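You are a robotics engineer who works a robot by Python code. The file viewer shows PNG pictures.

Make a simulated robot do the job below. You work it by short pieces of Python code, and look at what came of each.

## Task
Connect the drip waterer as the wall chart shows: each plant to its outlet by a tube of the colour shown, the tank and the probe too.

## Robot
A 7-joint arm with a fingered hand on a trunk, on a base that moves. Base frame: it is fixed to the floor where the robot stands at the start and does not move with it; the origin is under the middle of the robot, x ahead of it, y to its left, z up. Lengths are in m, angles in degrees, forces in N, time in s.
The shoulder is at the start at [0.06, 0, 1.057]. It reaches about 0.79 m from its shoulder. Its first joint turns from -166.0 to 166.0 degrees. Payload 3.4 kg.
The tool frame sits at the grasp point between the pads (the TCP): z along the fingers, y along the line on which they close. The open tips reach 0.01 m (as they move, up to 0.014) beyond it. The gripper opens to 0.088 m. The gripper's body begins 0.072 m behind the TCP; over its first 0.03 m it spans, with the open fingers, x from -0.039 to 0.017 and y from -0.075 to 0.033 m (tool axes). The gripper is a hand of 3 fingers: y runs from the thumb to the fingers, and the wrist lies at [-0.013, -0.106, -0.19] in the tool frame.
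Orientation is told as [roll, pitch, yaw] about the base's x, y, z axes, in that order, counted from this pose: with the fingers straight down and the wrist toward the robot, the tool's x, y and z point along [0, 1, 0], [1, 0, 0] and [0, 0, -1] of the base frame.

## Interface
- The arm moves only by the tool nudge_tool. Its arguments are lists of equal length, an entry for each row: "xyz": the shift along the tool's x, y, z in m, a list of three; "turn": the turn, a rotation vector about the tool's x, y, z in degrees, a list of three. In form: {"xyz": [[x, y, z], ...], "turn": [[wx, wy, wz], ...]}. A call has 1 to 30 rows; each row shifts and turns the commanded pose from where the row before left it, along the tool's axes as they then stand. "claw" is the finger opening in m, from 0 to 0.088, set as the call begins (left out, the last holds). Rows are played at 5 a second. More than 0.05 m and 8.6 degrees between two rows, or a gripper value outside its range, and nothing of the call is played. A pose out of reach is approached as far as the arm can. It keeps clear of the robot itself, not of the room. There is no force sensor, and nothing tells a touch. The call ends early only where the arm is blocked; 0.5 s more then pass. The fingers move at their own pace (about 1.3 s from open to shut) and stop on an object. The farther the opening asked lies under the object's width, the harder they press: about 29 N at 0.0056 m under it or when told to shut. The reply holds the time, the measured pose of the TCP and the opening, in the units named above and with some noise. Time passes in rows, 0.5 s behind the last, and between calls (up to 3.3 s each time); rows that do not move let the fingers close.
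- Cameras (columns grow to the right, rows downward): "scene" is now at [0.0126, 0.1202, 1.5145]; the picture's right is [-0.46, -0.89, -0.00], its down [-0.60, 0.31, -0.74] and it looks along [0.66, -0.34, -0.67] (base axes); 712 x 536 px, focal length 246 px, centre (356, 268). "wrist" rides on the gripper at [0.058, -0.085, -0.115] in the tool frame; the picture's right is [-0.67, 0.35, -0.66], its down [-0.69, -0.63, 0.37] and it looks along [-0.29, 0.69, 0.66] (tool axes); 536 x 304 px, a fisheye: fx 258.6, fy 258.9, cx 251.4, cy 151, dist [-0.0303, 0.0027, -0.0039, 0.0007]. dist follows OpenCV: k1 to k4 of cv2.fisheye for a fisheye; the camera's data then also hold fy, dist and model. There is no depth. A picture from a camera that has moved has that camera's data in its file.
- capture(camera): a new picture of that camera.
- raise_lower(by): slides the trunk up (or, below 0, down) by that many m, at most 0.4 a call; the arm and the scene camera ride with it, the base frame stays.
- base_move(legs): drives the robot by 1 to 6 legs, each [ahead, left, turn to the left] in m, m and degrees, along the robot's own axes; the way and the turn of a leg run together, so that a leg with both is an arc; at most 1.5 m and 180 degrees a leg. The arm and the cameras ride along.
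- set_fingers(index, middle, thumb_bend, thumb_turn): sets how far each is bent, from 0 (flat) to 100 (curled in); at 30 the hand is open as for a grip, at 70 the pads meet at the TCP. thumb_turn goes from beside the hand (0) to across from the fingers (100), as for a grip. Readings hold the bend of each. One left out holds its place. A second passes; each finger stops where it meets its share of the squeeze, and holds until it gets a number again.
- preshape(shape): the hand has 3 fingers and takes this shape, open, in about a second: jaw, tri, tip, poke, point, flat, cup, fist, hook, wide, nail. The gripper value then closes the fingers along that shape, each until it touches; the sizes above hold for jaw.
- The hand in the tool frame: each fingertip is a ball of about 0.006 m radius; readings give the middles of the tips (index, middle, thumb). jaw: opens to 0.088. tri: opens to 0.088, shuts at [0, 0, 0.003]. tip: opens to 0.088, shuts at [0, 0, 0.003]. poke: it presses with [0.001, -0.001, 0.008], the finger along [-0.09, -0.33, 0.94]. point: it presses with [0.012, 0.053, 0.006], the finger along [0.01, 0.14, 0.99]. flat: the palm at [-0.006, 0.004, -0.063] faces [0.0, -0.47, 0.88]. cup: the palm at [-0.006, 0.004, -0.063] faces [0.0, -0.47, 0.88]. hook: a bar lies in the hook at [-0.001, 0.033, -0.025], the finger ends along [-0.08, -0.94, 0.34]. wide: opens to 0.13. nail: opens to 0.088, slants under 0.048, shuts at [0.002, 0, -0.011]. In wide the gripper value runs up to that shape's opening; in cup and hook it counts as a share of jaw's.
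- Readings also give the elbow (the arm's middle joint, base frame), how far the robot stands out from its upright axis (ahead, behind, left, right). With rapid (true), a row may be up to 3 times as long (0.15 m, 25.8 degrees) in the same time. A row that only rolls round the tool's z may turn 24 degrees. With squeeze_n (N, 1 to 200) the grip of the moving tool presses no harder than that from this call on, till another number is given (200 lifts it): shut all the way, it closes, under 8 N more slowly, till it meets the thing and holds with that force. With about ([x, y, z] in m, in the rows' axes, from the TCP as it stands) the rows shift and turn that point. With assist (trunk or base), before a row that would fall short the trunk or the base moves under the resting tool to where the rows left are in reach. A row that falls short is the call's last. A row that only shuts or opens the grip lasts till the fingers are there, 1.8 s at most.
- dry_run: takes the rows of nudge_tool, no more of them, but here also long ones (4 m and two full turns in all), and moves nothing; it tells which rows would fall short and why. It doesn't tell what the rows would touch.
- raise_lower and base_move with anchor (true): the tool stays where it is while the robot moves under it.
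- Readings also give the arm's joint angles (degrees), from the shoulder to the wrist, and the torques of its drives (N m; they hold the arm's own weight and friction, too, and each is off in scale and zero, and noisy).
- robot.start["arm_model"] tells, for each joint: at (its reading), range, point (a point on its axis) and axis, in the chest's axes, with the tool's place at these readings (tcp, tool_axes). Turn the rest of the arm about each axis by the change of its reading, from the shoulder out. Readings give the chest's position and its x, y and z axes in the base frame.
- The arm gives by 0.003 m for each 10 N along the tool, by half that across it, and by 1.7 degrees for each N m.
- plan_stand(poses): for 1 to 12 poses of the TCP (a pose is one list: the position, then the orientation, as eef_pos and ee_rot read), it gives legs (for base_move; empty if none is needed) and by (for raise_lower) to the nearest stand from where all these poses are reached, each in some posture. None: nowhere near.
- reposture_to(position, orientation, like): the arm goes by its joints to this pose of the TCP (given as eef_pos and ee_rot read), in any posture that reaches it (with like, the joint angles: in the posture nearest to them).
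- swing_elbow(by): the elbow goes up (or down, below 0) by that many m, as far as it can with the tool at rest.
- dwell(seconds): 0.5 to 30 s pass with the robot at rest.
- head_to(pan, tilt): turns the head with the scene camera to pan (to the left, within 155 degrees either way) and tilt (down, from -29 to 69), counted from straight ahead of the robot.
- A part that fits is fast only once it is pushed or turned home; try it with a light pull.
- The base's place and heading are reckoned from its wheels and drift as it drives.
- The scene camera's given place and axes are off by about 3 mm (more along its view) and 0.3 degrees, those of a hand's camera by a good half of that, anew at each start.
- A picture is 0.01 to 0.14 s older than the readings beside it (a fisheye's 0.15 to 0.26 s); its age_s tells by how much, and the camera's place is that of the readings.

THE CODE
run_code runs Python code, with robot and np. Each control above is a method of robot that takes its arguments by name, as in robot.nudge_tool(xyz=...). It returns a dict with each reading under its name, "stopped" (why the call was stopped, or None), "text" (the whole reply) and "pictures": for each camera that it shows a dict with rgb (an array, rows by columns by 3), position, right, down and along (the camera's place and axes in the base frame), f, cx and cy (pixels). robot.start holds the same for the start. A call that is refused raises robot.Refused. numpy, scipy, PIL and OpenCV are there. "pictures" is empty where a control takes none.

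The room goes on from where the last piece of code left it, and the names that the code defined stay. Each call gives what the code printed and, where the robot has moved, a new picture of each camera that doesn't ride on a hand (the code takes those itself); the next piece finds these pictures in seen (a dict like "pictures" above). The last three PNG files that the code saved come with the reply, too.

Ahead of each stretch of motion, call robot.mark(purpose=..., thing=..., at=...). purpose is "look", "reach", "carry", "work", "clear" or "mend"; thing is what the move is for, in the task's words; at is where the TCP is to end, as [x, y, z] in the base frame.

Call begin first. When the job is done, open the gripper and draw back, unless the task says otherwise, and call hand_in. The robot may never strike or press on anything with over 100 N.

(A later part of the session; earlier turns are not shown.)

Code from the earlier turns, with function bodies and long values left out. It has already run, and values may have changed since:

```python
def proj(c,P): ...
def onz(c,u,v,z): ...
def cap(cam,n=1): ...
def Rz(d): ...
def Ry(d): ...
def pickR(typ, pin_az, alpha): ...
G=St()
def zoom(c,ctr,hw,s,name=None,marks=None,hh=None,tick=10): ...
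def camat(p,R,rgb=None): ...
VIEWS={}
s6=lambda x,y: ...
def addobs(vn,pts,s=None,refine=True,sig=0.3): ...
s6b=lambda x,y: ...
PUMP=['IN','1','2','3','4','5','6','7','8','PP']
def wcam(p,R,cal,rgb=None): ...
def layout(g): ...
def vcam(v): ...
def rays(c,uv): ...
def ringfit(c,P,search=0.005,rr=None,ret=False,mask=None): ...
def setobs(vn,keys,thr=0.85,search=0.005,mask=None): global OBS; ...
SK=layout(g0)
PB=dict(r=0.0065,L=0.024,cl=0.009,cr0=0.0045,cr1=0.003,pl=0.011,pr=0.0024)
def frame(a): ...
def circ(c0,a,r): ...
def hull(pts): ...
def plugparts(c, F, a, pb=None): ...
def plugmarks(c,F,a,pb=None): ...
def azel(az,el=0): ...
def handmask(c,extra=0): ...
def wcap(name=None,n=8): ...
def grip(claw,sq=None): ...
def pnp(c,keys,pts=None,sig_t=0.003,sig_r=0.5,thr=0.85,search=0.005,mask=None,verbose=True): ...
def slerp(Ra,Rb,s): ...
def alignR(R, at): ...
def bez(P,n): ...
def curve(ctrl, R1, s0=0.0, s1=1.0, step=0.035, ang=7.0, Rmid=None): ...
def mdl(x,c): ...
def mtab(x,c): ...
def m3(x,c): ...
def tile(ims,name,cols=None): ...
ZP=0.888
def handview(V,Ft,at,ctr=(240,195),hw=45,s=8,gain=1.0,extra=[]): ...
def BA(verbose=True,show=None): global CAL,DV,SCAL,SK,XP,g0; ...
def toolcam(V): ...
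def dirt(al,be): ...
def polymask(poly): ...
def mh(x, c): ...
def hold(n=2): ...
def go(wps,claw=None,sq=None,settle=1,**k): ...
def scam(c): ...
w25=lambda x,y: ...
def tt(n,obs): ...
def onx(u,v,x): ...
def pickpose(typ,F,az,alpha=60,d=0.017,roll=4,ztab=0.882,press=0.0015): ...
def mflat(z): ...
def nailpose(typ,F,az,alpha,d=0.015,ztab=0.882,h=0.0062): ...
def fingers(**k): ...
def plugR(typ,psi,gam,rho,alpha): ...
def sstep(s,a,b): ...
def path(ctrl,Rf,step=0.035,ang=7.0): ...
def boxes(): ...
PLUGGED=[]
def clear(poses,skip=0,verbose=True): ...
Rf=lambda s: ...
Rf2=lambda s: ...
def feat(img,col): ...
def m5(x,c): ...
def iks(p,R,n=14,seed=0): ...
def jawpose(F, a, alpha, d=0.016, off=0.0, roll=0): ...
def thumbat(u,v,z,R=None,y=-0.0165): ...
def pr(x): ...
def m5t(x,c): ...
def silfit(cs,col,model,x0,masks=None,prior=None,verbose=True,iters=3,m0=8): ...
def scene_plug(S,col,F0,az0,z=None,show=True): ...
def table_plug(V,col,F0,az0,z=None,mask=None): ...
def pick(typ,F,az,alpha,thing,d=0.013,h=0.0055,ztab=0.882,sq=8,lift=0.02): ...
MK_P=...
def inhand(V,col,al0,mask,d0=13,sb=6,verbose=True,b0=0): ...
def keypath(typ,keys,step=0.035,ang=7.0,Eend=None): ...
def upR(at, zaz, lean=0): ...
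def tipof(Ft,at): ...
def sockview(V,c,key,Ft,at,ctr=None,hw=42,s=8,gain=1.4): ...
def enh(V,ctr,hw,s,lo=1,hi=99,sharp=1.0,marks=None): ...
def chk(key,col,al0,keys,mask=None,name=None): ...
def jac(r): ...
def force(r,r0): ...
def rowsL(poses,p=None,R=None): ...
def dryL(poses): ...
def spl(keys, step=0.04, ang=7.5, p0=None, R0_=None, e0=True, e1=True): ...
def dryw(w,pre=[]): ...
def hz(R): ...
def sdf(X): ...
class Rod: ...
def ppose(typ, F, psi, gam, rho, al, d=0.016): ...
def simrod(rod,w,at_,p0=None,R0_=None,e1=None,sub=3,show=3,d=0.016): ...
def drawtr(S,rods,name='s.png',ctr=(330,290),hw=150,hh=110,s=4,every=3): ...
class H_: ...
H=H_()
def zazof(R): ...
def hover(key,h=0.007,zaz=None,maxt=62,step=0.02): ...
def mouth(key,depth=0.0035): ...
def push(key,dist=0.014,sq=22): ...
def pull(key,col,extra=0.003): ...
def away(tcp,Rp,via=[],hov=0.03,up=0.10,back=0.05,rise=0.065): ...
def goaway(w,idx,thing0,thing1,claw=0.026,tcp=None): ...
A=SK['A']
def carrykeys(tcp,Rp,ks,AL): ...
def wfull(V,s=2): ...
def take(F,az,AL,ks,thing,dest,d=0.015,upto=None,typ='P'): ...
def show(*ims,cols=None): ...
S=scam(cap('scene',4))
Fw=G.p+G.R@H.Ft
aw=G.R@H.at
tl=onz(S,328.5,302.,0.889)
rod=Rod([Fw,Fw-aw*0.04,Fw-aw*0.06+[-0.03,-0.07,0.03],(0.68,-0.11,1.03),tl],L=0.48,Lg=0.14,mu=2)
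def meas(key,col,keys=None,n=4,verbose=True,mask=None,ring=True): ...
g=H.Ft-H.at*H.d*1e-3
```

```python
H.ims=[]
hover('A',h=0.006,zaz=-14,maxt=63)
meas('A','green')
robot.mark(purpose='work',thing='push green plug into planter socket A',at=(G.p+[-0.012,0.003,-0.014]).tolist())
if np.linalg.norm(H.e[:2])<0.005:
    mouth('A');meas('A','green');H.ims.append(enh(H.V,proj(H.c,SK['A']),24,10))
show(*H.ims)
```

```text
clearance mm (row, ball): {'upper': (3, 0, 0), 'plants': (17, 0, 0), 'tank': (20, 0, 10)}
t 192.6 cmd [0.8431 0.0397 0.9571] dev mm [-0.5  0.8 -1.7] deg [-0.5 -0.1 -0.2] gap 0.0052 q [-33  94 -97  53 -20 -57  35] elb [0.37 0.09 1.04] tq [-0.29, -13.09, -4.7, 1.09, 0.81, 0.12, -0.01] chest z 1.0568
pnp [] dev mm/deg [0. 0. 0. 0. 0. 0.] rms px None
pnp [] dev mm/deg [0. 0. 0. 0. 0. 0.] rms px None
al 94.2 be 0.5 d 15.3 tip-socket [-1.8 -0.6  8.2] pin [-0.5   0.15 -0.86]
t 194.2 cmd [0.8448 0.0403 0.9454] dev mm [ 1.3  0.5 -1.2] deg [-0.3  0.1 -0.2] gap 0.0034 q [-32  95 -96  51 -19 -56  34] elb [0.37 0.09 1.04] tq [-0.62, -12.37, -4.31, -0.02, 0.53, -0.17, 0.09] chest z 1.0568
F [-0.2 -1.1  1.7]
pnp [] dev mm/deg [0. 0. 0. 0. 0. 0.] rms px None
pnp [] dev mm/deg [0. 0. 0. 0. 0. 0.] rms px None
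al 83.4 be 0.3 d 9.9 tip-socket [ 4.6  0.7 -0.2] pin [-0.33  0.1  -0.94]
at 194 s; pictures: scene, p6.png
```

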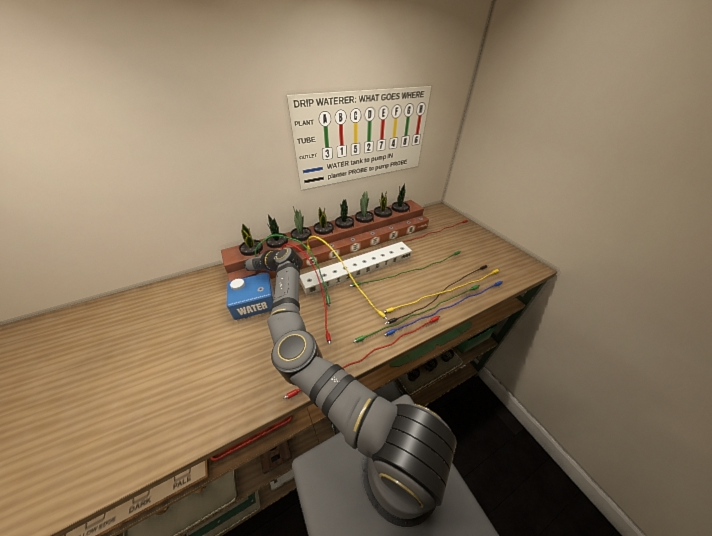

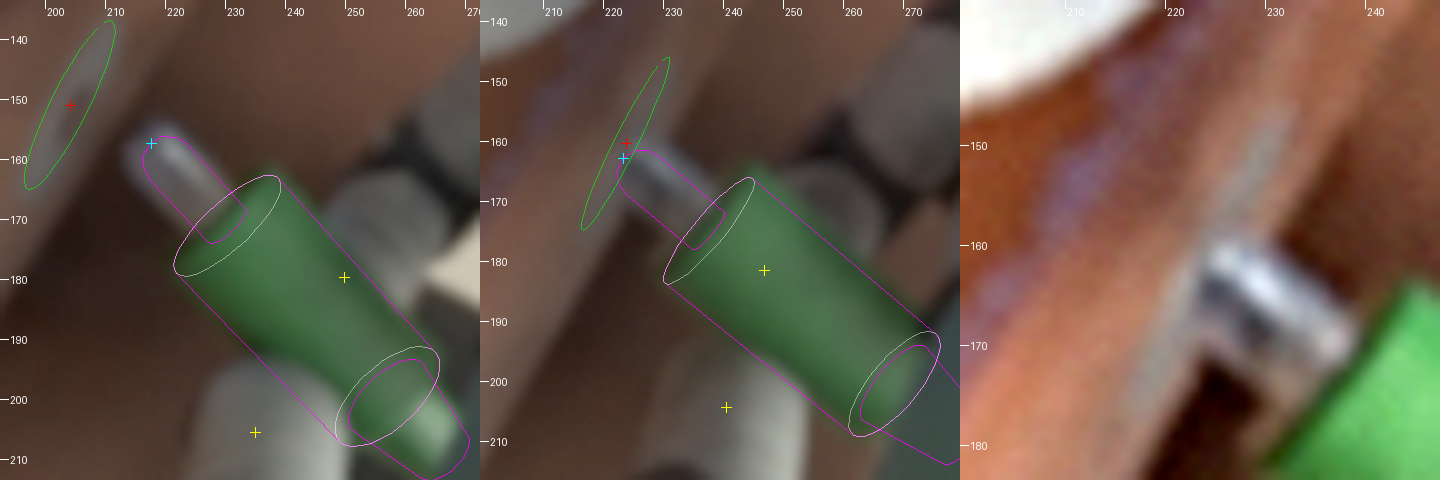

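```python
V=wcap('g2x',10);show(enh(V,(245,185),45,9),wfull(V).crop((100,0,910,608)))
def mfree(x,c):
    a=dirt(x[3],x[4]);return x[:3]*1e-3,a,PB
x=silfit([toolcam(V)],'green',mfree,[*(H.Ft*1e3),H.al,0],None,lambda x:np.r_[x[4]/6],True,m0=7);F_,a_,_=mfree(x,None)
show(handview(V,F_,a_,ctr=(245,185),gain=1.4));print((V['tp']+V['tR']@tipof(F_,a_)-A)*1e3,V['tR']@a_,G.r['fingertips'])
```

```text
fit [ 14.12  -4.65 -21.75 104.08 -13.14] rms 0.84
[-7.9635 -4.3848  3.9839] [-0.6742 -0.0536 -0.7366] [[0.0045, 0.0043, -0.0112], [-0.0083, -0.0019, -0.0485], [0.0022, -0.0111, -0.0124]]
at 194 s; pictures: p7.png, p8.png
```

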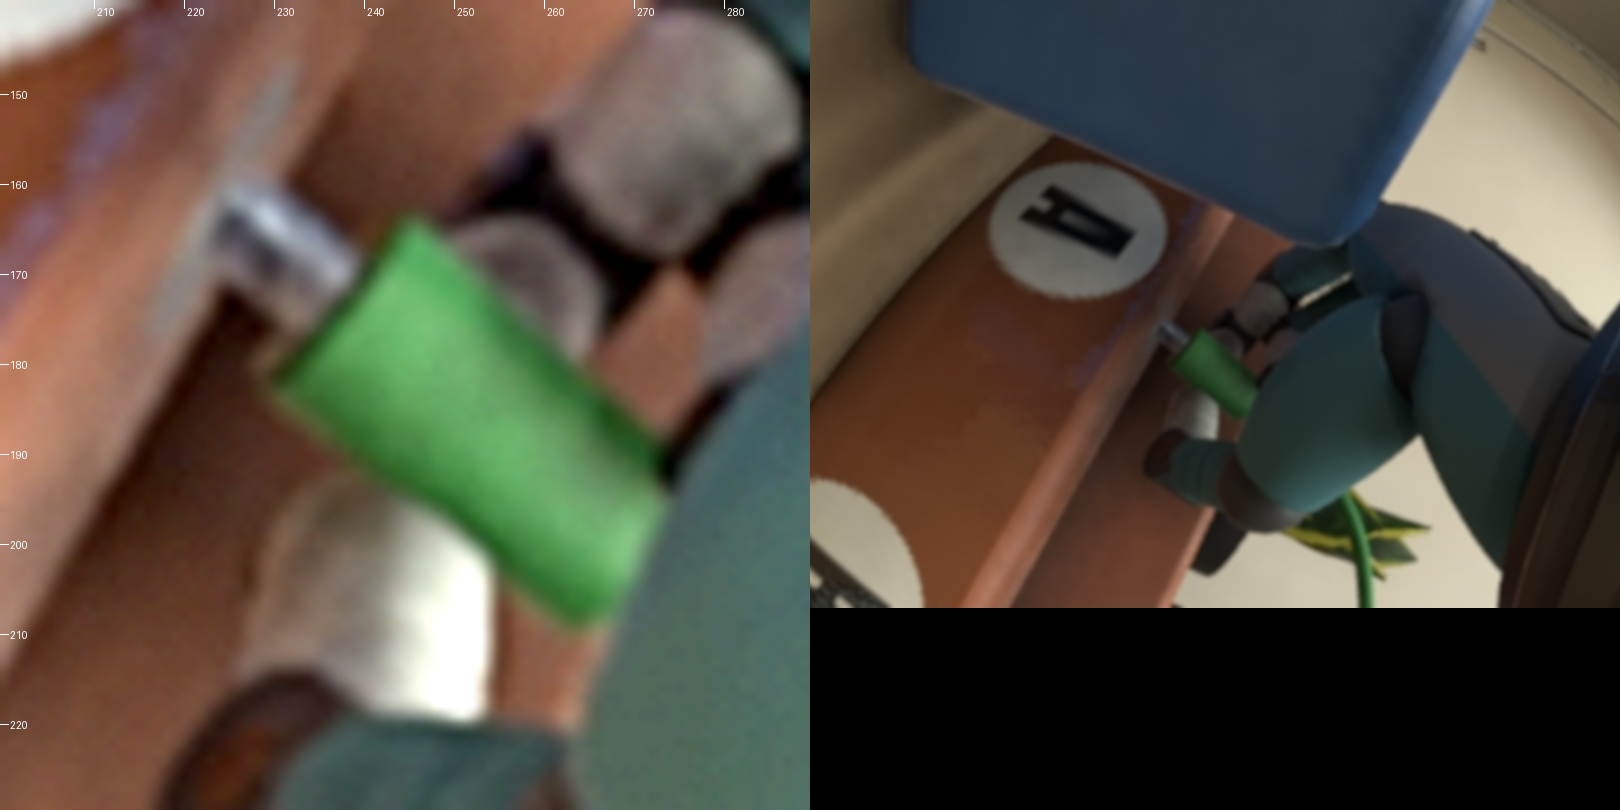

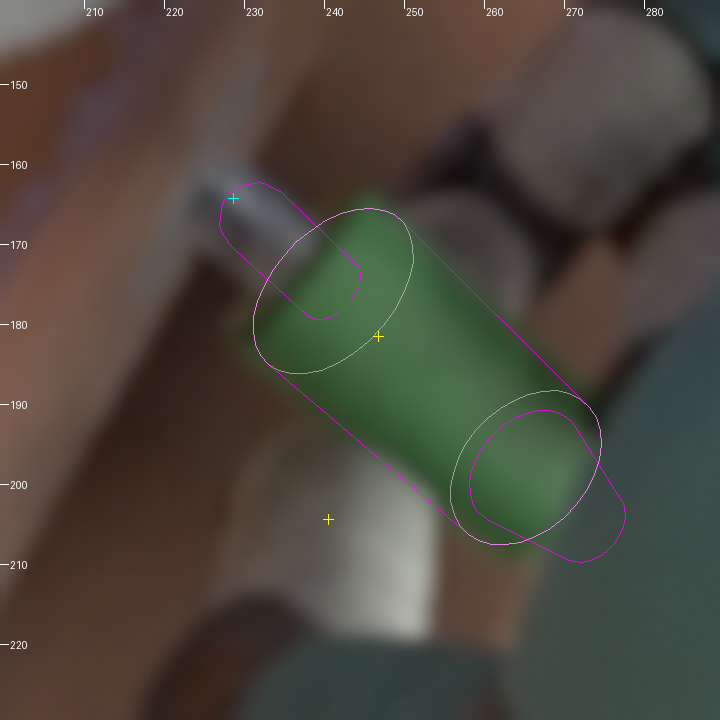

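```python
def inhand(V,col,al0,mask,d0=13,sb=2,verbose=True,b0=0,n0=1.3,sn=4.0,extra=None):
    t=np.array(V['r']['fingertips']);mid=(np.array([0.0022,(t[0][1]+t[2][1])/2*0.25-0.0014,-0.011]))*1e3
    def nv(x):
        p=dirt(x[3],x[4]);n=np.cross([0,1,0],p);n/=np.linalg.norm(n);return p,n*np.sign(n[2])
    def pr(x):
        p,n=nv(x);w=x[:3]-mid
        return np.r_[w[1]/0.35,w@p/0.1,(x[4]-b0)/sb,(x[3]-al0)/25,(w@n-n0)/sn,(x[5]-d0)/4]
    x=silfit([toolcam(V)],col,mh,[*(mid+nv([0,0,0,al0,0])[1]*n0),al0,b0,d0],[mask],pr,verbose,m0=7);F,a,_=mh(x,None);H.n=(x[:3]-mid)@nv(x)[1]
    if verbose:print('n %.1f'%H.n,'pin tip',((F+a*PB['pl'])*1e3).round(1))
    return F,a,x
ims=[]
for nm,col,al,d0,n0,mk_ in(('g2x','green',80,10,-5,None),('y1b','yellow',61,14,1,MK_P),('r1e','red',48,18,1,MK_P)):
    V_=VIEWS[nm];F_,a_,x=inhand(V_,col,al,mk_,d0=d0,n0=n0);ims.append(handview(V_,F_,a_,ctr=(240,185),gain=1.4,s=6))
    if nm=='g2x':print((V_['tp']+V_['tR']@tipof(F_,a_)-A)*1e3,V_['tR']@a_)
show(*ims)
```

```text
fit [  1.78  -2.   -19.12  93.13  -4.55  12.83] rms 0.98
n -8.1 pin tip [ 24.5  -3.8 -20.4]
[-4.3542 -2.0623  1.4802] [-0.5019  0.0566 -0.863 ]
fit [ 1.47 -2.09 -9.58 62.77 -0.9  14.59] rms 0.64
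n 1.6 pin tip [23.3 -2.5  1.7]
fit [ 1.14 -1.87 -9.84 47.59 -0.48 18.38] rms 0.73
n 1.6 pin tip [22.1 -2.1  9.3]
at 194 s; pictures: p9.png
```

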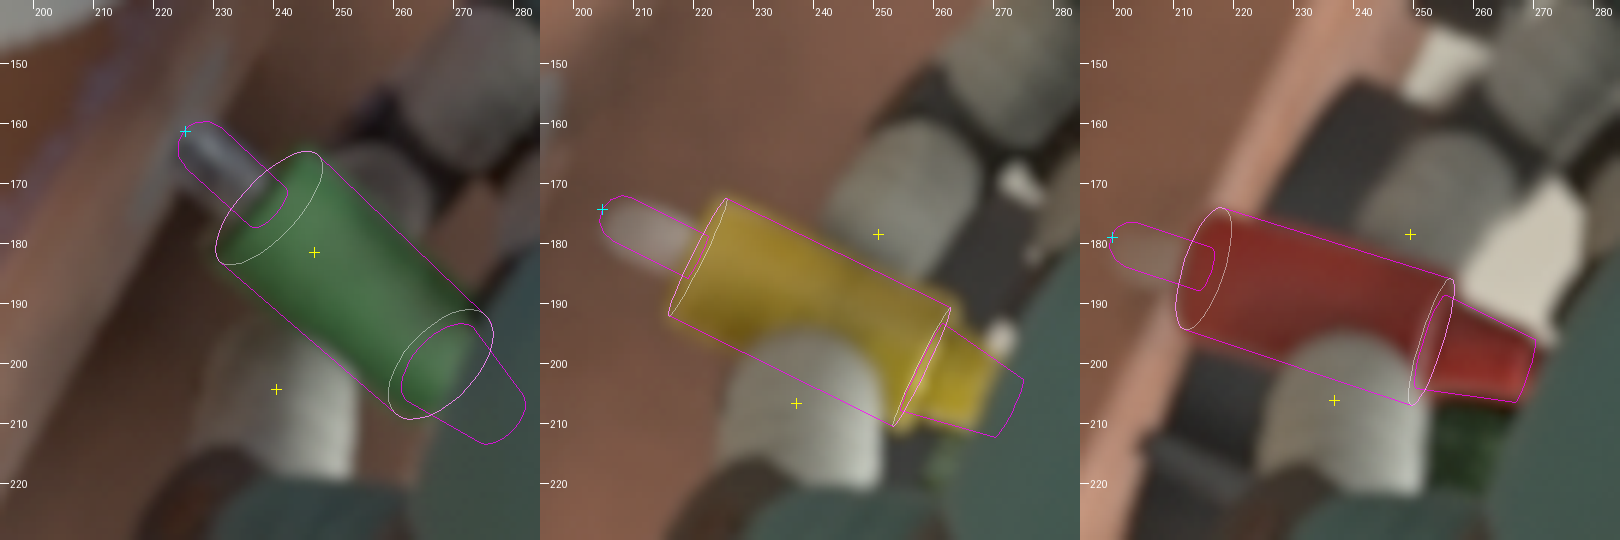

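```python
V_=VIEWS['g2x'];F_,a_,x=inhand(V_,'green',88,None,d0=12,n0=-7);H.al,H.d=x[3],x[5]
tipt=tipof(F_,a_);tip0=G.p+G.R@tipt;zaz=zazof(G.R)
R=Rz(zaz)@Ry(-10)@Rz(-zaz)@G.R;print(R[:,2],G.R[:,2],R@a_)
tip1=tip0+[0.0040,0.0018,0]
p_up=tip1+[0,0,0.003]-R@tipt;p_dn=tip1+[0,0,-0.0035]-R@tipt
w=[(G.p+[0,0,0.003],None),((G.p+[0,0,0.004]+p_up)/2,slerp(G.R,R,0.5)),(p_up,R),(p_dn,R,0.0025)];clear([(G.p,G.R)]);clear([(p_dn,R)])
robot.mark(purpose='mend',thing='set the green pin into the mouth of socket A',at=p_dn.tolist())
r=go(w,settle=1,ang=8.5);print(force(r,H.r0)[0].round(1))
V=wcap('g2y',8);F_,a_,x=inhand(V,'green',H.al,None,d0=H.d,n0=-7);print((V['tp']+V['tR']@tipof(F_,a_)-A)*1e3,V['tR']@a_)
show(handview(V,F_,a_,ctr=(240,185),gain=1.4),enh(V,(240,180),36,10))
```

```text
fit [  1.72  -2.03 -19.15  93.49  -4.78  12.92] rms 0.98
n -8.2 pin tip [ 24.5  -3.9 -20.5]
[ 0.9279 -0.2314 -0.2924] [ 0.8645 -0.2156 -0.454 ] [-0.3558  0.016  -0.9344]
clearance mm (row, ball): {'step': (9, 0, 3), 'upper': (2, 0, 0), 'plants': (18, 0, 2), 'tank': (11, 0, 10)}
clearance mm (row, ball): {'table': (19, 0, 16), 'pump': (20, 0, 16), 'step': (8, 0, 3), 'upper': (1, 0, 0), 'plants': (18, 0, 2), 'tank': (-3, 0, 13)}
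t 195.9 cmd [0.8463 0.0427 0.9468] dev mm [-0.5  0.4 -1.4] deg [-0.2  0.2 -0.2] gap 0.0003 q [-37  98 -94  58  -7 -54  19] elb [0.36 0.11 1.02] tq [-0.03, -12.71, -5.14, 1.11, 0.88, 0.04, 0.01] chest z 1.0568
[ 1.1  0.1 -0.3]
fit [ -5.14  -2.16 -20.27 128.36   4.36  21.16] rms 1.57
n -11.8 pin tip [ 19.2   0.2 -39.6]
[-15.6888   7.6374   8.7249] [-0.7749  0.2819 -0.5657]
at 196 s; pictures: scene, p10.png
```

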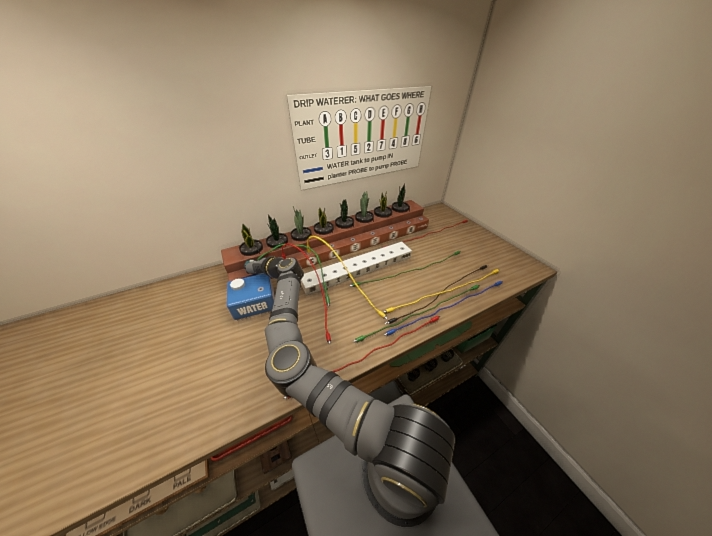

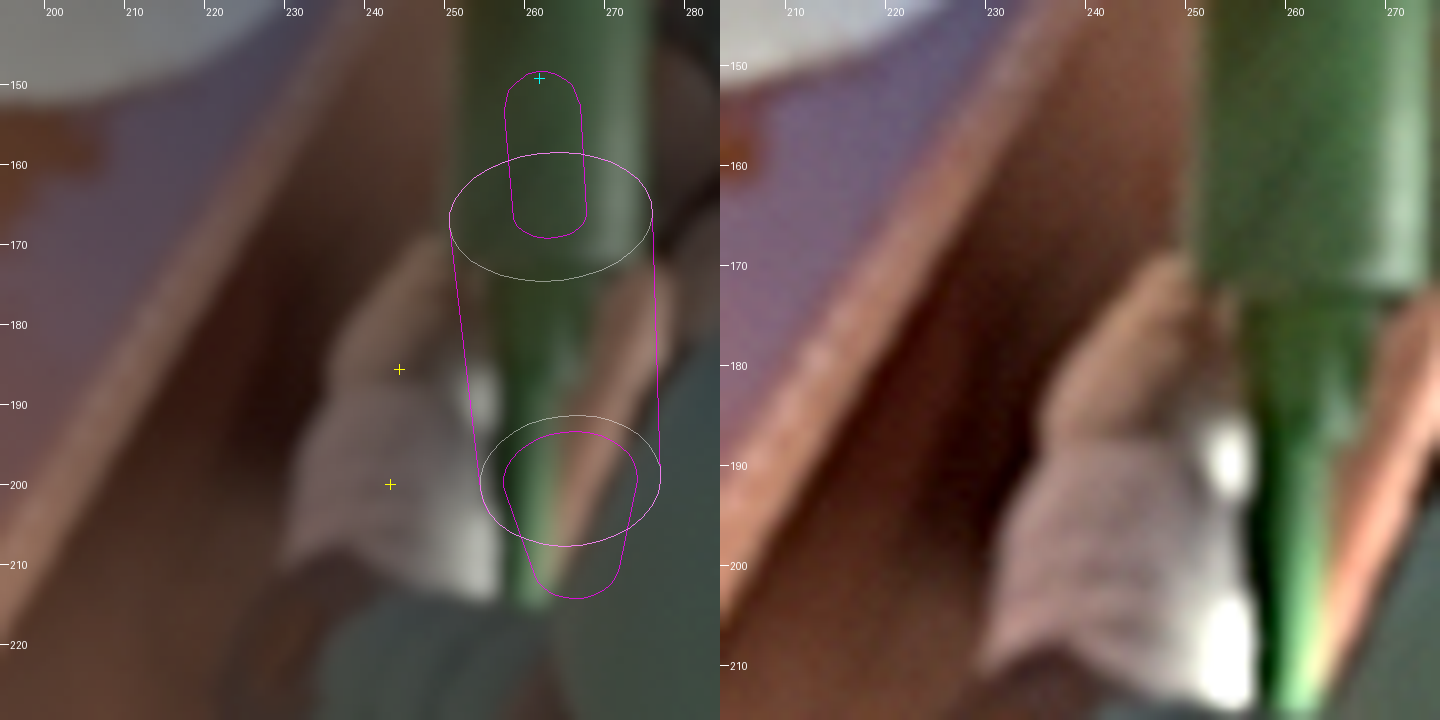

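```python
V=wcap('g2z',8);V2=dict(V);V2['rgb']=(255*(V['rgb']/255.)**0.7).astype(np.uint8);show(wfull(V2,3))
S=scam(cap('scene',6));show(zoom(S,(290,275),70,7))
```

```text
at 196 s; pictures: p11.png, p12.png
```

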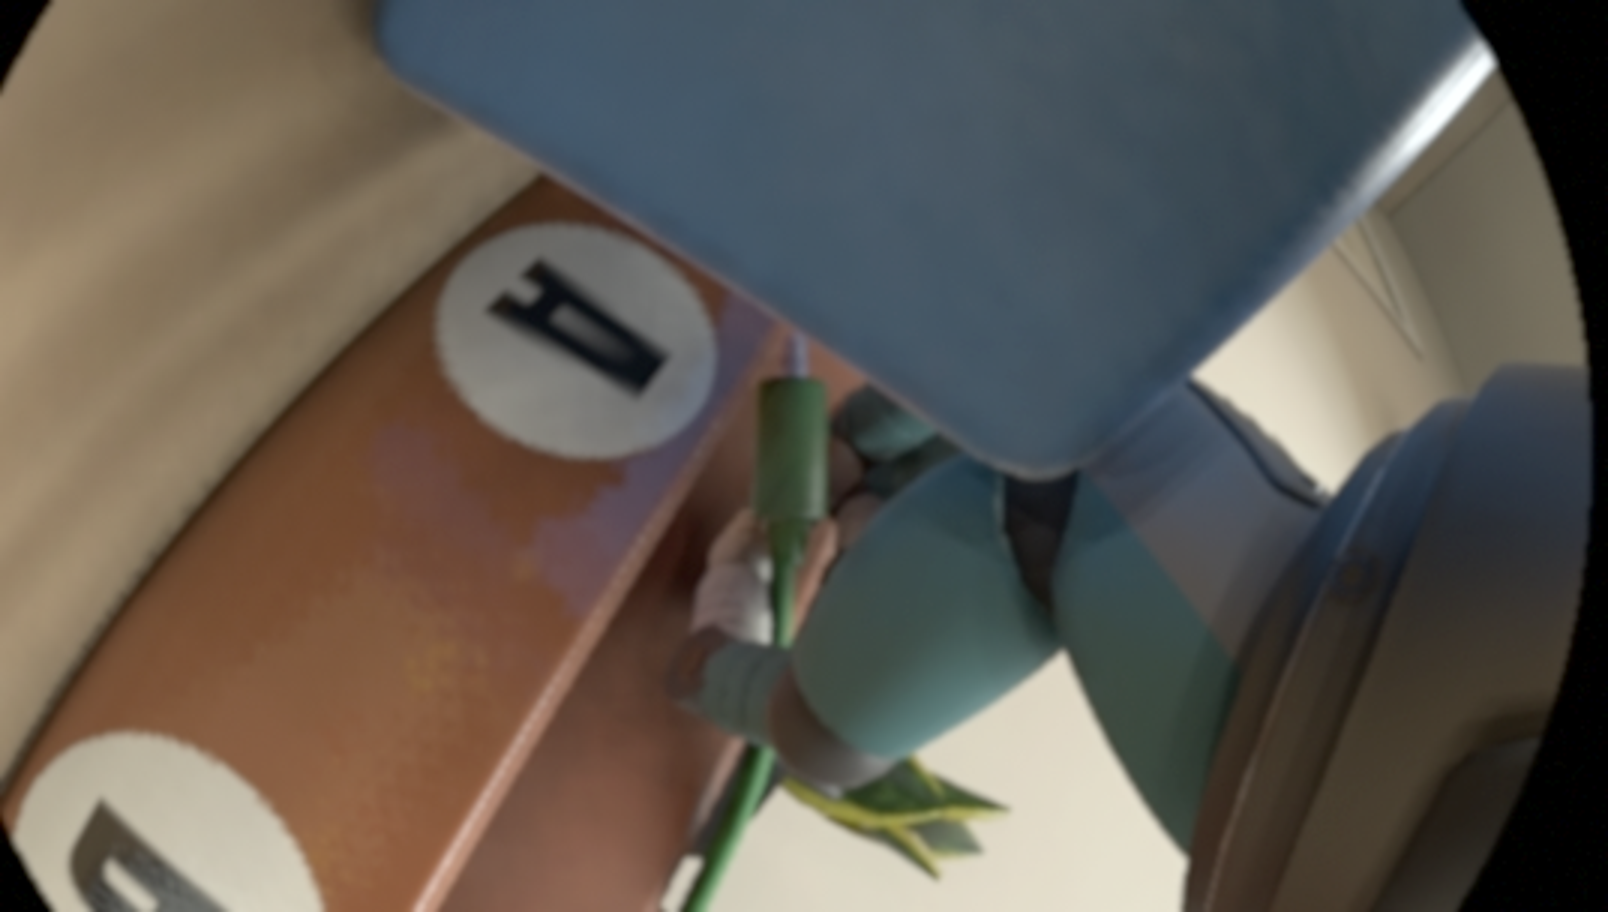

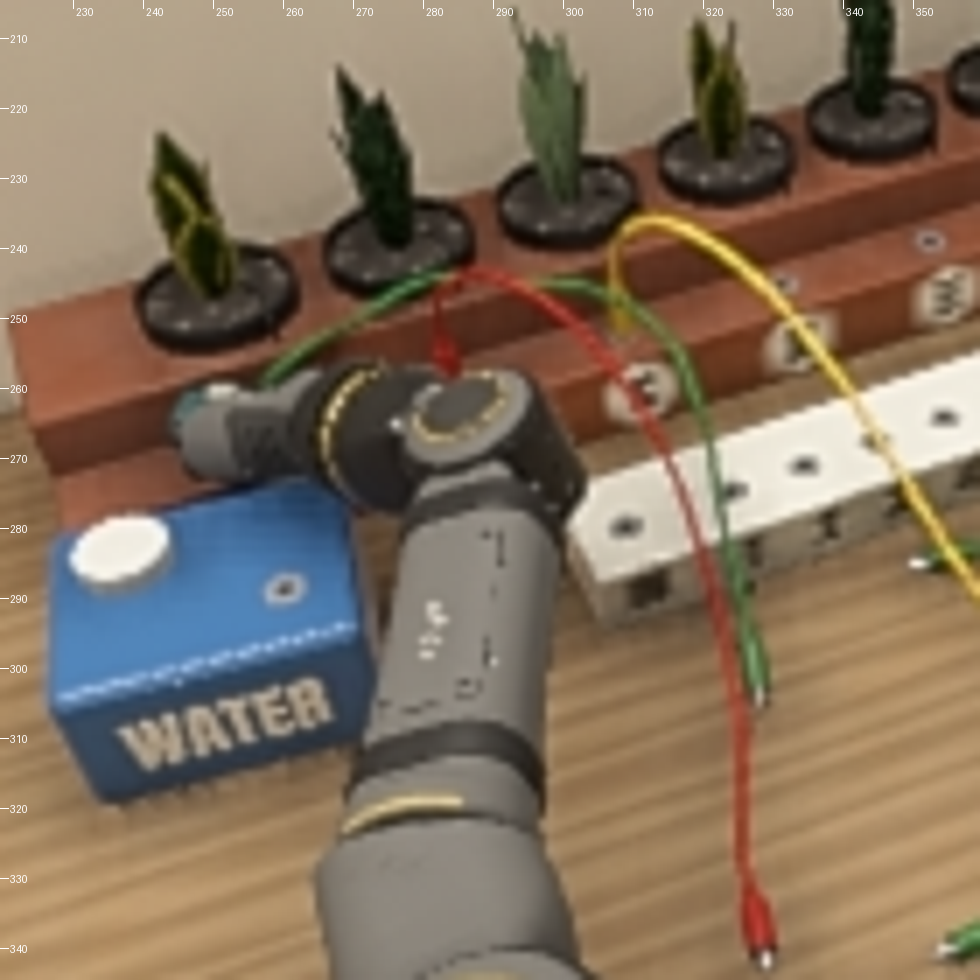

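```python
R0_=G.R.copy();Rd=pickR('P',135,72)
keys=[(G.p+[-0.008,0,0.04],None,1.5),(G.p+[-0.04,0.01,0.14],None),(np.array([0.68,0.17,1.10]),slerp(R0_,Rd,0.15)),(np.array([0.59,0.29,1.03]),slerp(R0_,Rd,0.4))]
w,idx=spl(keys,step=0.03);dryw(w+[(np.array([0.55,0.35,0.885]),Rd)]);clear(w)
robot.mark(purpose='mend',thing='lay the slipped green plug on the table',at=[0.55,0.35,0.885])
r=go(w,ang=8.5,settle=0)
V=wcap('g2w',3);show(wfull(V))
```

```text
19 rows (every 1): every row is in reach

clearance mm (row, ball): {'step': (17, 0, 3), 'upper': (2, 0, 0), 'plants': (16, 0, 0), 'tank': (5, 0, 13)}
t 200.1 cmd [0.59 0.29 1.03] dev mm [2.2 1.4 0.3] deg [-0.4 -0.2 -0.4] gap 0.0003 q [ -98   88 -109  104  -59  -67   88] elb [0.15 0.27 1.08] tq [-0.35, -9.68, -6.6, -0.68, 0.48, 0.22, 0.07] chest z 1.0579
at 200 s; pictures: scene, p13.png
```

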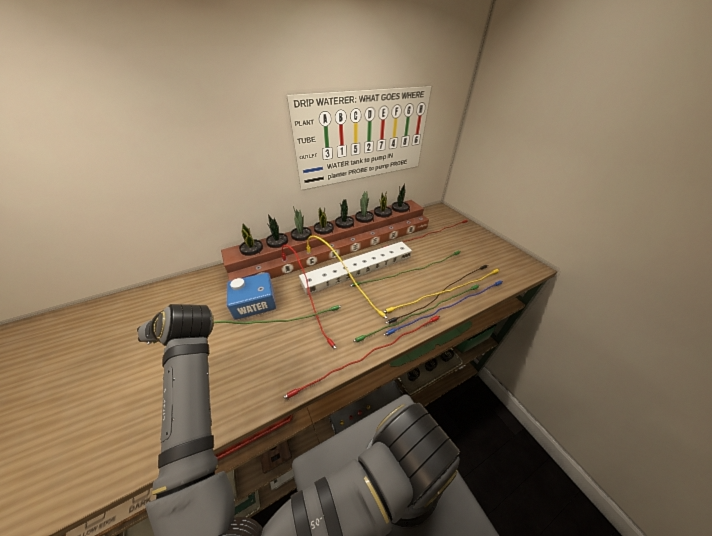

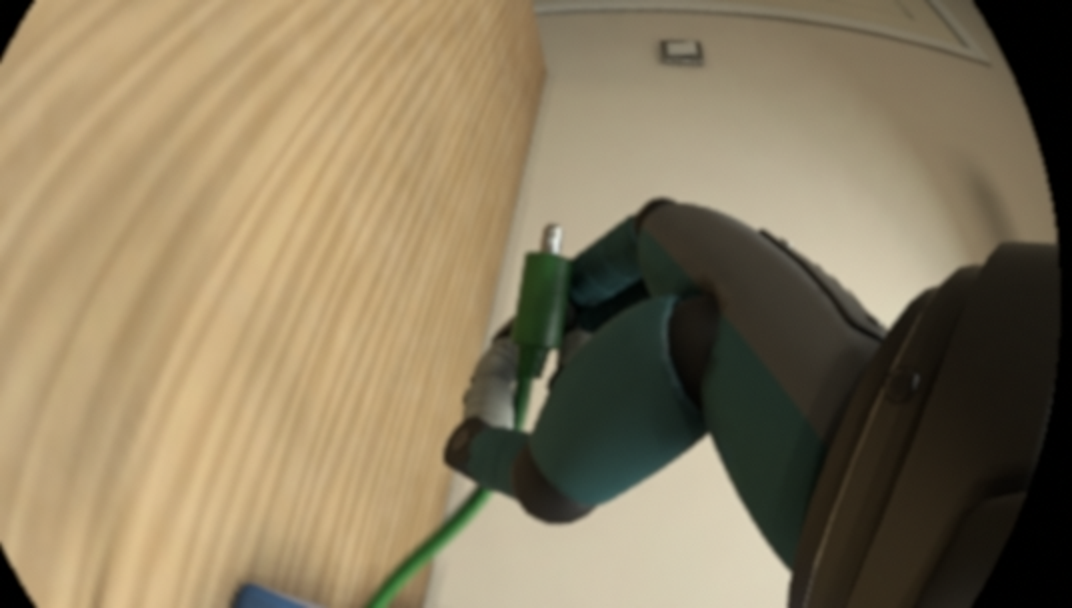

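```python
Rd=pickR('P',128,70)
keys=[(np.array([0.565,0.32,0.95]),slerp(G.R,Rd,0.65)),(np.array([0.555,0.335,0.886]),Rd,1.3)]
w,idx=spl(keys,step=0.03);dryw(w);clear(w)
r=go(w,ang=8.5,settle=0)
V=wcap('g2v',2)
Rh=pickR('P',100,58)
w,_=spl([(G.p+[0,0,0.02],None,1.5),(G.p+[0,0.005,0.05],Rh)])
r=go([(G.p,None)]+w,claw=0.034,sq=8,ang=8.5,settle=1)
V2=wcap('g2u',4);show(wfull(V),wfull(V2))
```

```text
10 rows (every 1): every row is in reach

clearance mm (row, ball): {'table': (5, 9, 3)}
t 202.8 cmd [0.555 0.335 0.886] dev mm [ 1.5  1.7 -2.7] deg [-0.1  0.  -0.5] gap 0.0003 q [-84  82 -83  92 -57 -76 126] elb [0.21 0.26 1.09] tq [0.44, -10.07, -6.43, -1.43, 0.75, 0.01, 0.07] chest z 1.0599
t 205.7 cmd [0.555 0.34  0.936] dev mm [ 1.   1.9 -3.3] deg [-0.   0.  -0.1] gap 0.0335 q [-95  75 -86 104 -58 -63 151] elb [0.17 0.26 1.12] tq [-0.48, -8.83, -6.63, -1.46, 0.81, 0.08, 0.02] chest z 1.0575
at 206 s; pictures: scene, p14.png
```

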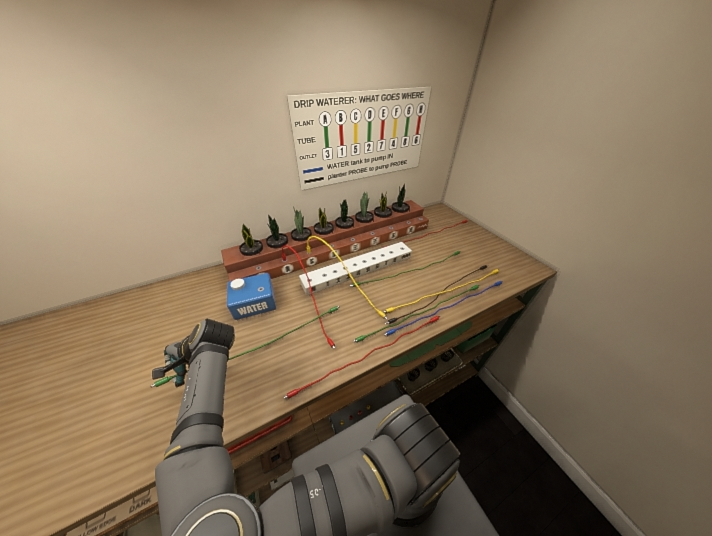

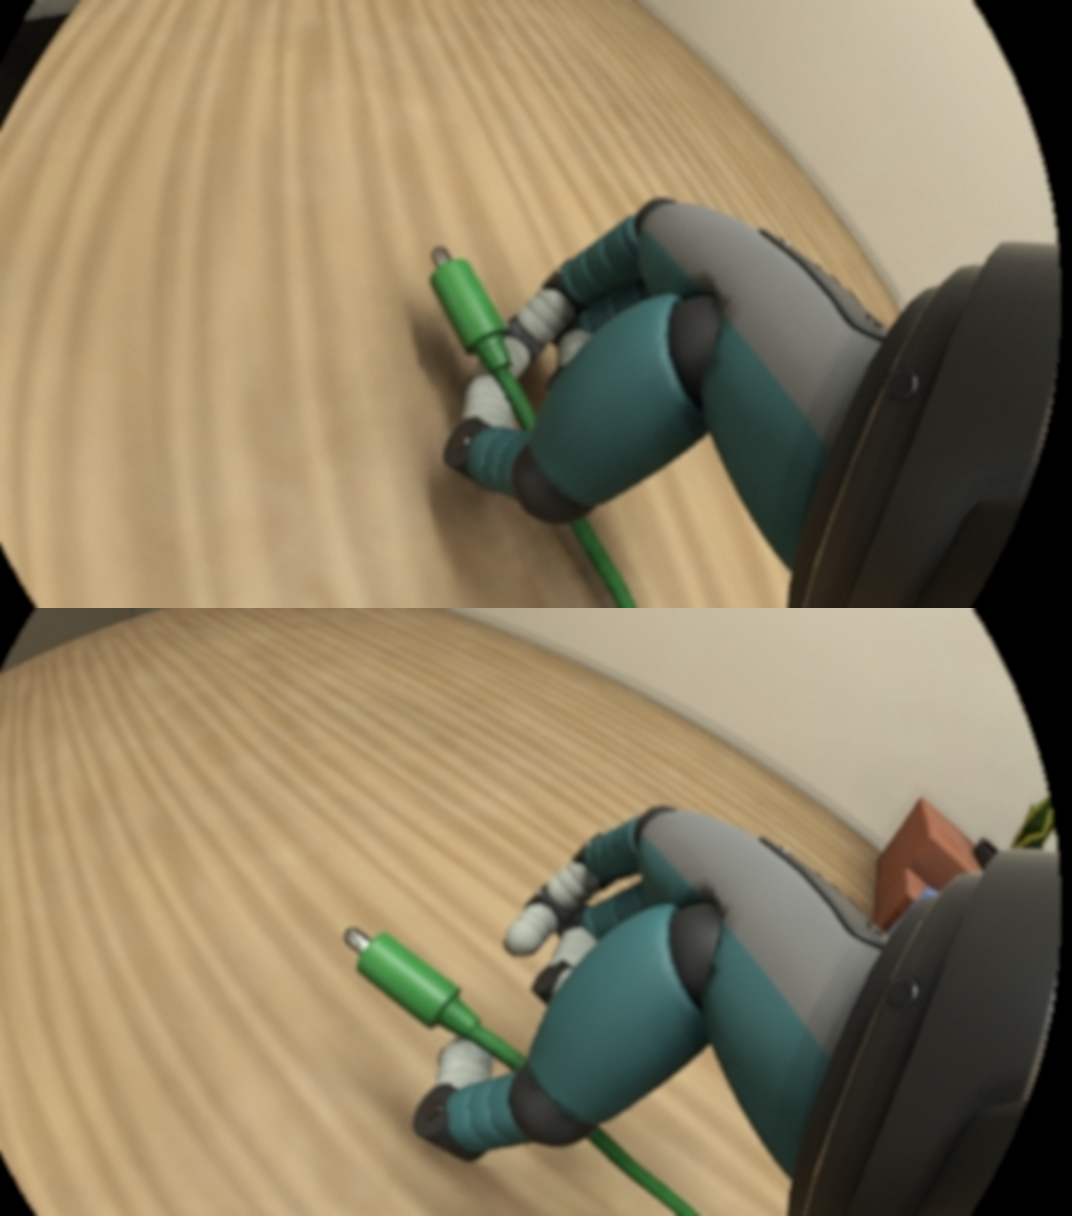

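```python
w,_=spl([(G.p+[0,0,-0.04],None)],step=0.015)
r=go(w+[(w[-1][0]-G.R[:,1]*0.008,None)],claw=0.065,ang=8.5,settle=0)
V=wcap('g2v',4);show(wfull(V))
```

```text
t 207.1 cmd [0.5471 0.3386 0.896 ] dev mm [ 0.7  1.6 -2.4] deg [-0.1 -0.1 -0.1] gap 0.0649 q [-96  78 -81 106 -52 -61 147] elb [0.16 0.26 1.11] tq [-0.4, -9.54, -6.61, -1.01, 0.69, 0.01, 0.0] chest z 1.0555
at 207 s; pictures: scene, p15.png
```

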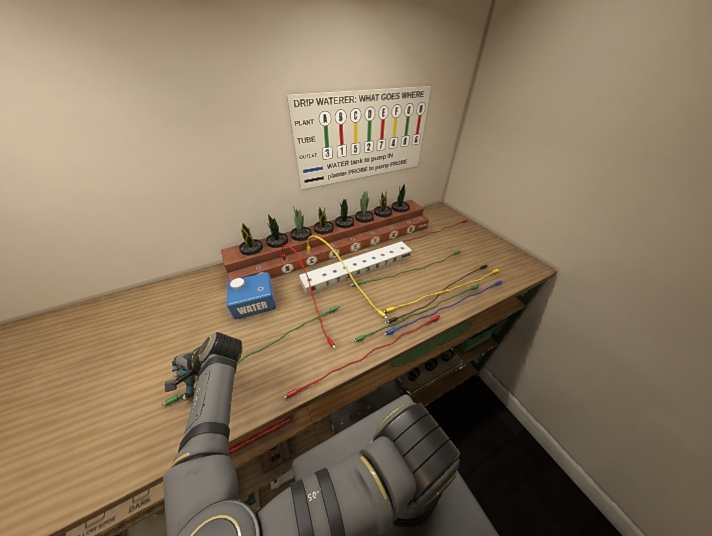

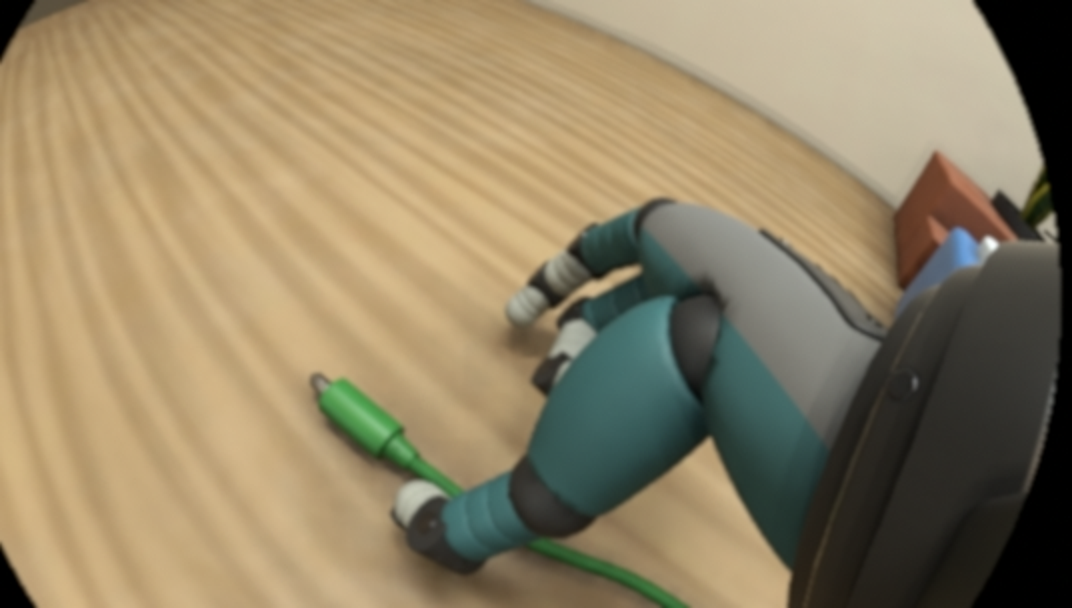

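```python
F0=onz(V,165,195,ZP);F1=onz(V,196,221,ZP);az0=np.degrees(np.arctan2(*(F0-F1)[[1,0]]));print(F0,az0)
F,az,im=table_plug(V,'green',F0,az0,mask=np.zeros((304,536),bool));print(F,az)
S=scam(cap('scene',6));print(scene_plug(S,'green',F,az));show(im,zoom(S,(320,315),36,8))
AL=56;tcp,Rp=nailpose('P',F,az,AL,d=0.015,h=0.0055)
G2=Rod([F,onz(S,245,358,0.885),onz(S,290,333,0.885),onz(S,337,308,0.888)],L=0.48,Lg=0.14);print(G2.len0,G2.tail())
ks=[((0.555,0.35,1.00),az,-28,45),((0.58,0.30,1.12),70,-20,92),((0.58,0.20,1.22),42,15,112),((0.585,0.13,1.255),22,42,125),((0.62,0.10,1.20),10,52,132),((0.74,0.065,1.10),4,68,143),(A+[0,0,0.055],2,84,152)]
w2,idx2=spl(carrykeys(tcp,Rp,ks,AL),p0=tcp,R0_=Rp);dryw(w2,[(tcp,Rp)]);clear(w2[3:])
rod=simrod(G2,w2,dirt(56,0),tcp,Rp,show=3);print(idx2)
```

```text
[0.5244 0.3753 0.888 ] 86.5740202764576
fit [523.93 373.89  86.16] rms 0.66
[0.5239 0.3739 0.888 ] 86.1597492720962
fit [526.42 375.28  85.25] rms 0.58
(array([0.5264, 0.3753, 0.888 ]), np.float64(85.25173085342607))
0.4774014926546704 (array([ 0.534, -0.103,  0.888]), 268, 2)
39 rows (every 2): every row is in reach

clearance mm (row, ball): {}
2 [0.53 0.36 0.91] tail [ 0.535 -0.102  0.888] 269 2 My 4 |M| 4
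5 [0.54 0.36 0.94] tail [ 0.536 -0.103  0.888] 270 2 My 3 |M| 3
8 [0.56 0.35 0.98] tail [ 0.536 -0.103  0.888] 271 2 My 1 |M| 2
11 [0.57 0.33 1.02] tail [ 0.535 -0.101  0.888] 270 3 My 2 |M| 4
14 [0.58 0.31 1.07] tail [ 0.534 -0.098  0.888] 267 2 My 2 |M| 6
17 [0.58 0.28 1.12] tail [ 0.534 -0.096  0.887] 269 -4 My 1 |M| 8
20 [0.58 0.24 1.18] tail [ 0.534 -0.095  0.887] 277 -20 My -1 |M| 12
23 [0.58 0.19 1.22] tail [ 0.527 -0.077  0.888] 285 -45 My -3 |M| 16
26 [0.58 0.15 1.26] tail [ 0.485 -0.006  0.888] 288 -73 My -7 |M| 21
29 [0.6  0.1  1.24] tail [0.435 0.064 0.888] 231 -88 My -14 |M| 21
32 [0.69 0.07 1.16] tail [0.434 0.064 0.887] 176 -80 My -12 |M| 16
35 [0.77 0.05 1.08] tail [0.432 0.064 0.887] 175 -50 My -13 |M| 16
38 [0.83 0.04 1.  ] tail [0.431 0.064 0.888] 177 -23 My -17 |M| 19
end [0.432 0.063 0.888] 177 -22
[3, 10, 18, 25, 29, 31, 35, 39]
at 207 s; pictures: scene, p16.png
```

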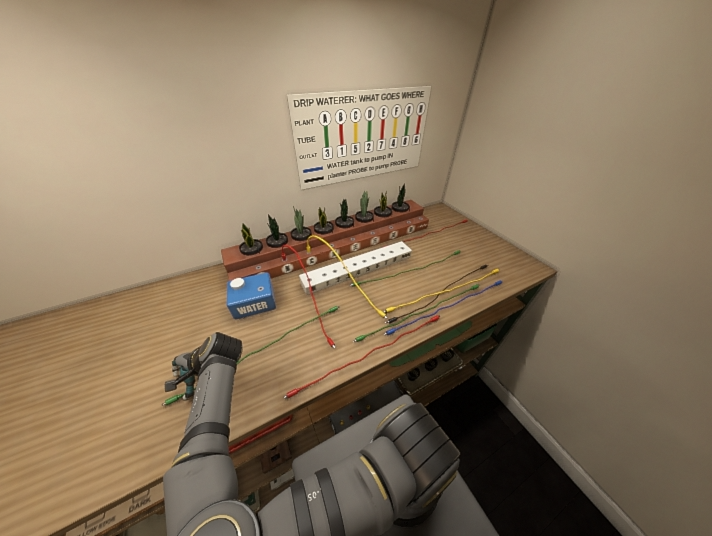

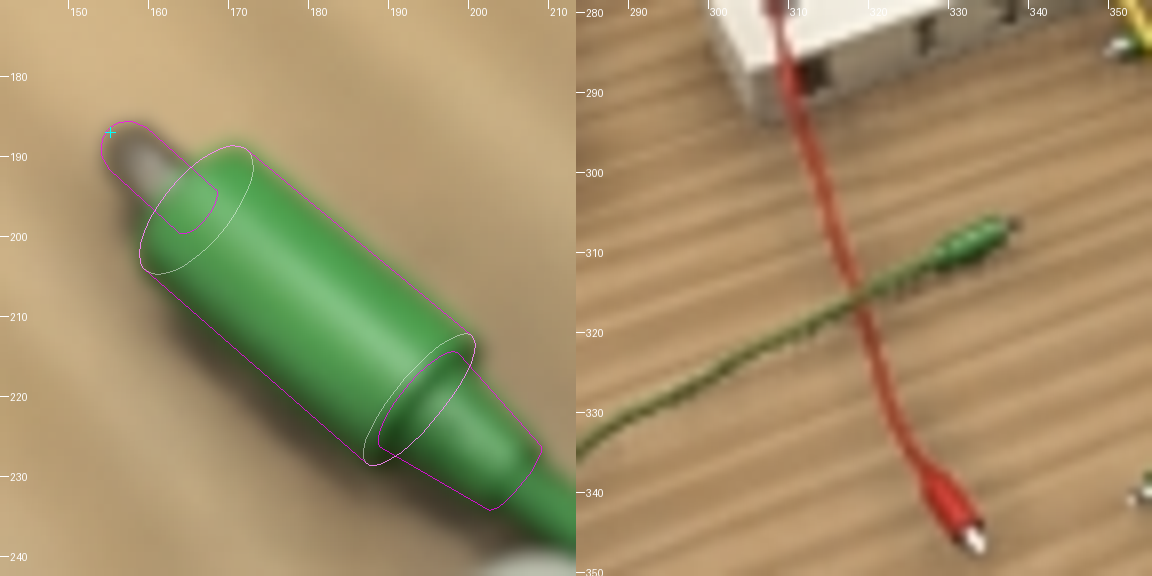

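```python
w,_=spl([(G.p+[-0.008,0.008,0.018],slerp(G.R,Rp,0.4)),(tcp+[0,0,0.028],Rp)],step=0.015)
robot.mark(purpose='reach',thing='green tube plug',at=tcp.tolist())
go(w[:1],settle=0,ang=8.5,quiet=True);r=go(w[1:],claw=0.026,ang=8.5,settle=2)
V=wcap(None,4);F,az,im=table_plug(V,'green',F,az);print(F,az)
r=take(F,az,AL,ks,'green tube plug','planter socket A',upto=4)
if r:
    meas('A','green',ring=False,n=2);print(H.n);S=scam(cap('scene',1));show(im,*H.ims)
    if H.al<72:
        r=go(H.rest,ang=8.5,settle=1);meas('A','green');print(H.n);show(*H.ims,zoom(S,(300,280),80,3))
```

```text
t 209.5 cmd [0.5243 0.3638 0.9056] dev mm [ 1.6  1.7 -2. ] deg [-0.2  0.  -0.4] gap 0.0265 q [-108   74  -81  111  -58  -45  164] elb [0.11 0.27 1.12] tq [-0.15, -8.12, -6.63, -1.79, 0.5, 0.12, 0.05] chest z 1.0576
fit [527.44 373.36  85.96] rms 0.7
[0.5274 0.3734 0.888 ] 85.95539885895742
39 rows (every 2): every row is in reach

t 211.0 cmd [0.5277 0.3633 0.8776] dev mm [ 0.2  0.4 -1.7] deg [-0.2  0.1 -0.2] gap 0.0265 q [-105   71  -74  110  -54  -40  157] elb [0.12 0.26 1.13] tq [0.29, -8.39, -4.78, -1.67, 0.0, -0.02, -0.02] chest z 1.0574
t 211.9 gap 0.0126 tips [[0.0023, 0.0093, -0.0104], [-0.0081, -0.0032, -0.0395], [0.0033, -0.0155, -0.0113]] bend [74.0, 93.0, 50.0, 100.0] dev [-0.   0.6 -2.2] tq [0.09, -7.7, -5.66, -1.45, 0.25, 0.05, 0.0]
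t 213.3 cmd [0.5291 0.3627 0.91  ] dev mm [ 0.8  1.  -1.8] deg [-0.2  0.1 -0.1] gap 0.0072 q [-104   61  -72  112  -56  -34  151] elb [0.12 0.24 1.18] tq [-0.46, -8.91, -6.16, -2.66, 0.58, 0.06, 0.0] chest z 1.0576
t 220.2 cmd [0.5843 0.1201 1.2671] dev mm [ 1.2  3.  -1.9] deg [ 0.1 -0.3 -0. ] gap 0.0062 q [-108   71 -117  128  -11  -44   22] elb [0.11 0.25 1.16] tq [0.44, -6.17, -5.48, -3.39, 0.82, -0.18, 0.01] chest z 1.0597
al 55.2 be -4.9 d 15.2 tip-socket [-225.6   79.3  317.5] pin [ 0.66  0.19 -0.72]
5.598820407958505
t 224.3 cmd [0.8276 0.0438 0.999 ] dev mm [-0.4  2.  -3.2] deg [-0.1 -0.1 -0.4] gap 0.0039 q [-43  77 -79  65 -41 -45  36] elb [0.34 0.13 1.11] tq [-0.05, -13.03, -5.91, -1.95, 0.55, 0.08, 0.07] chest z 1.0551
pnp ['A'] dev mm/deg [-0.45  2.17 -0.41  0.06  0.01 -0.01] rms px 0.0
al 36.6 be -1.5 d 16.8 tip-socket [12.5 -5.  49.1] pin [ 0.38 -0.17 -0.91]
7.061151550998448
at 224 s; pictures: scene, p17.png, p18.png
```

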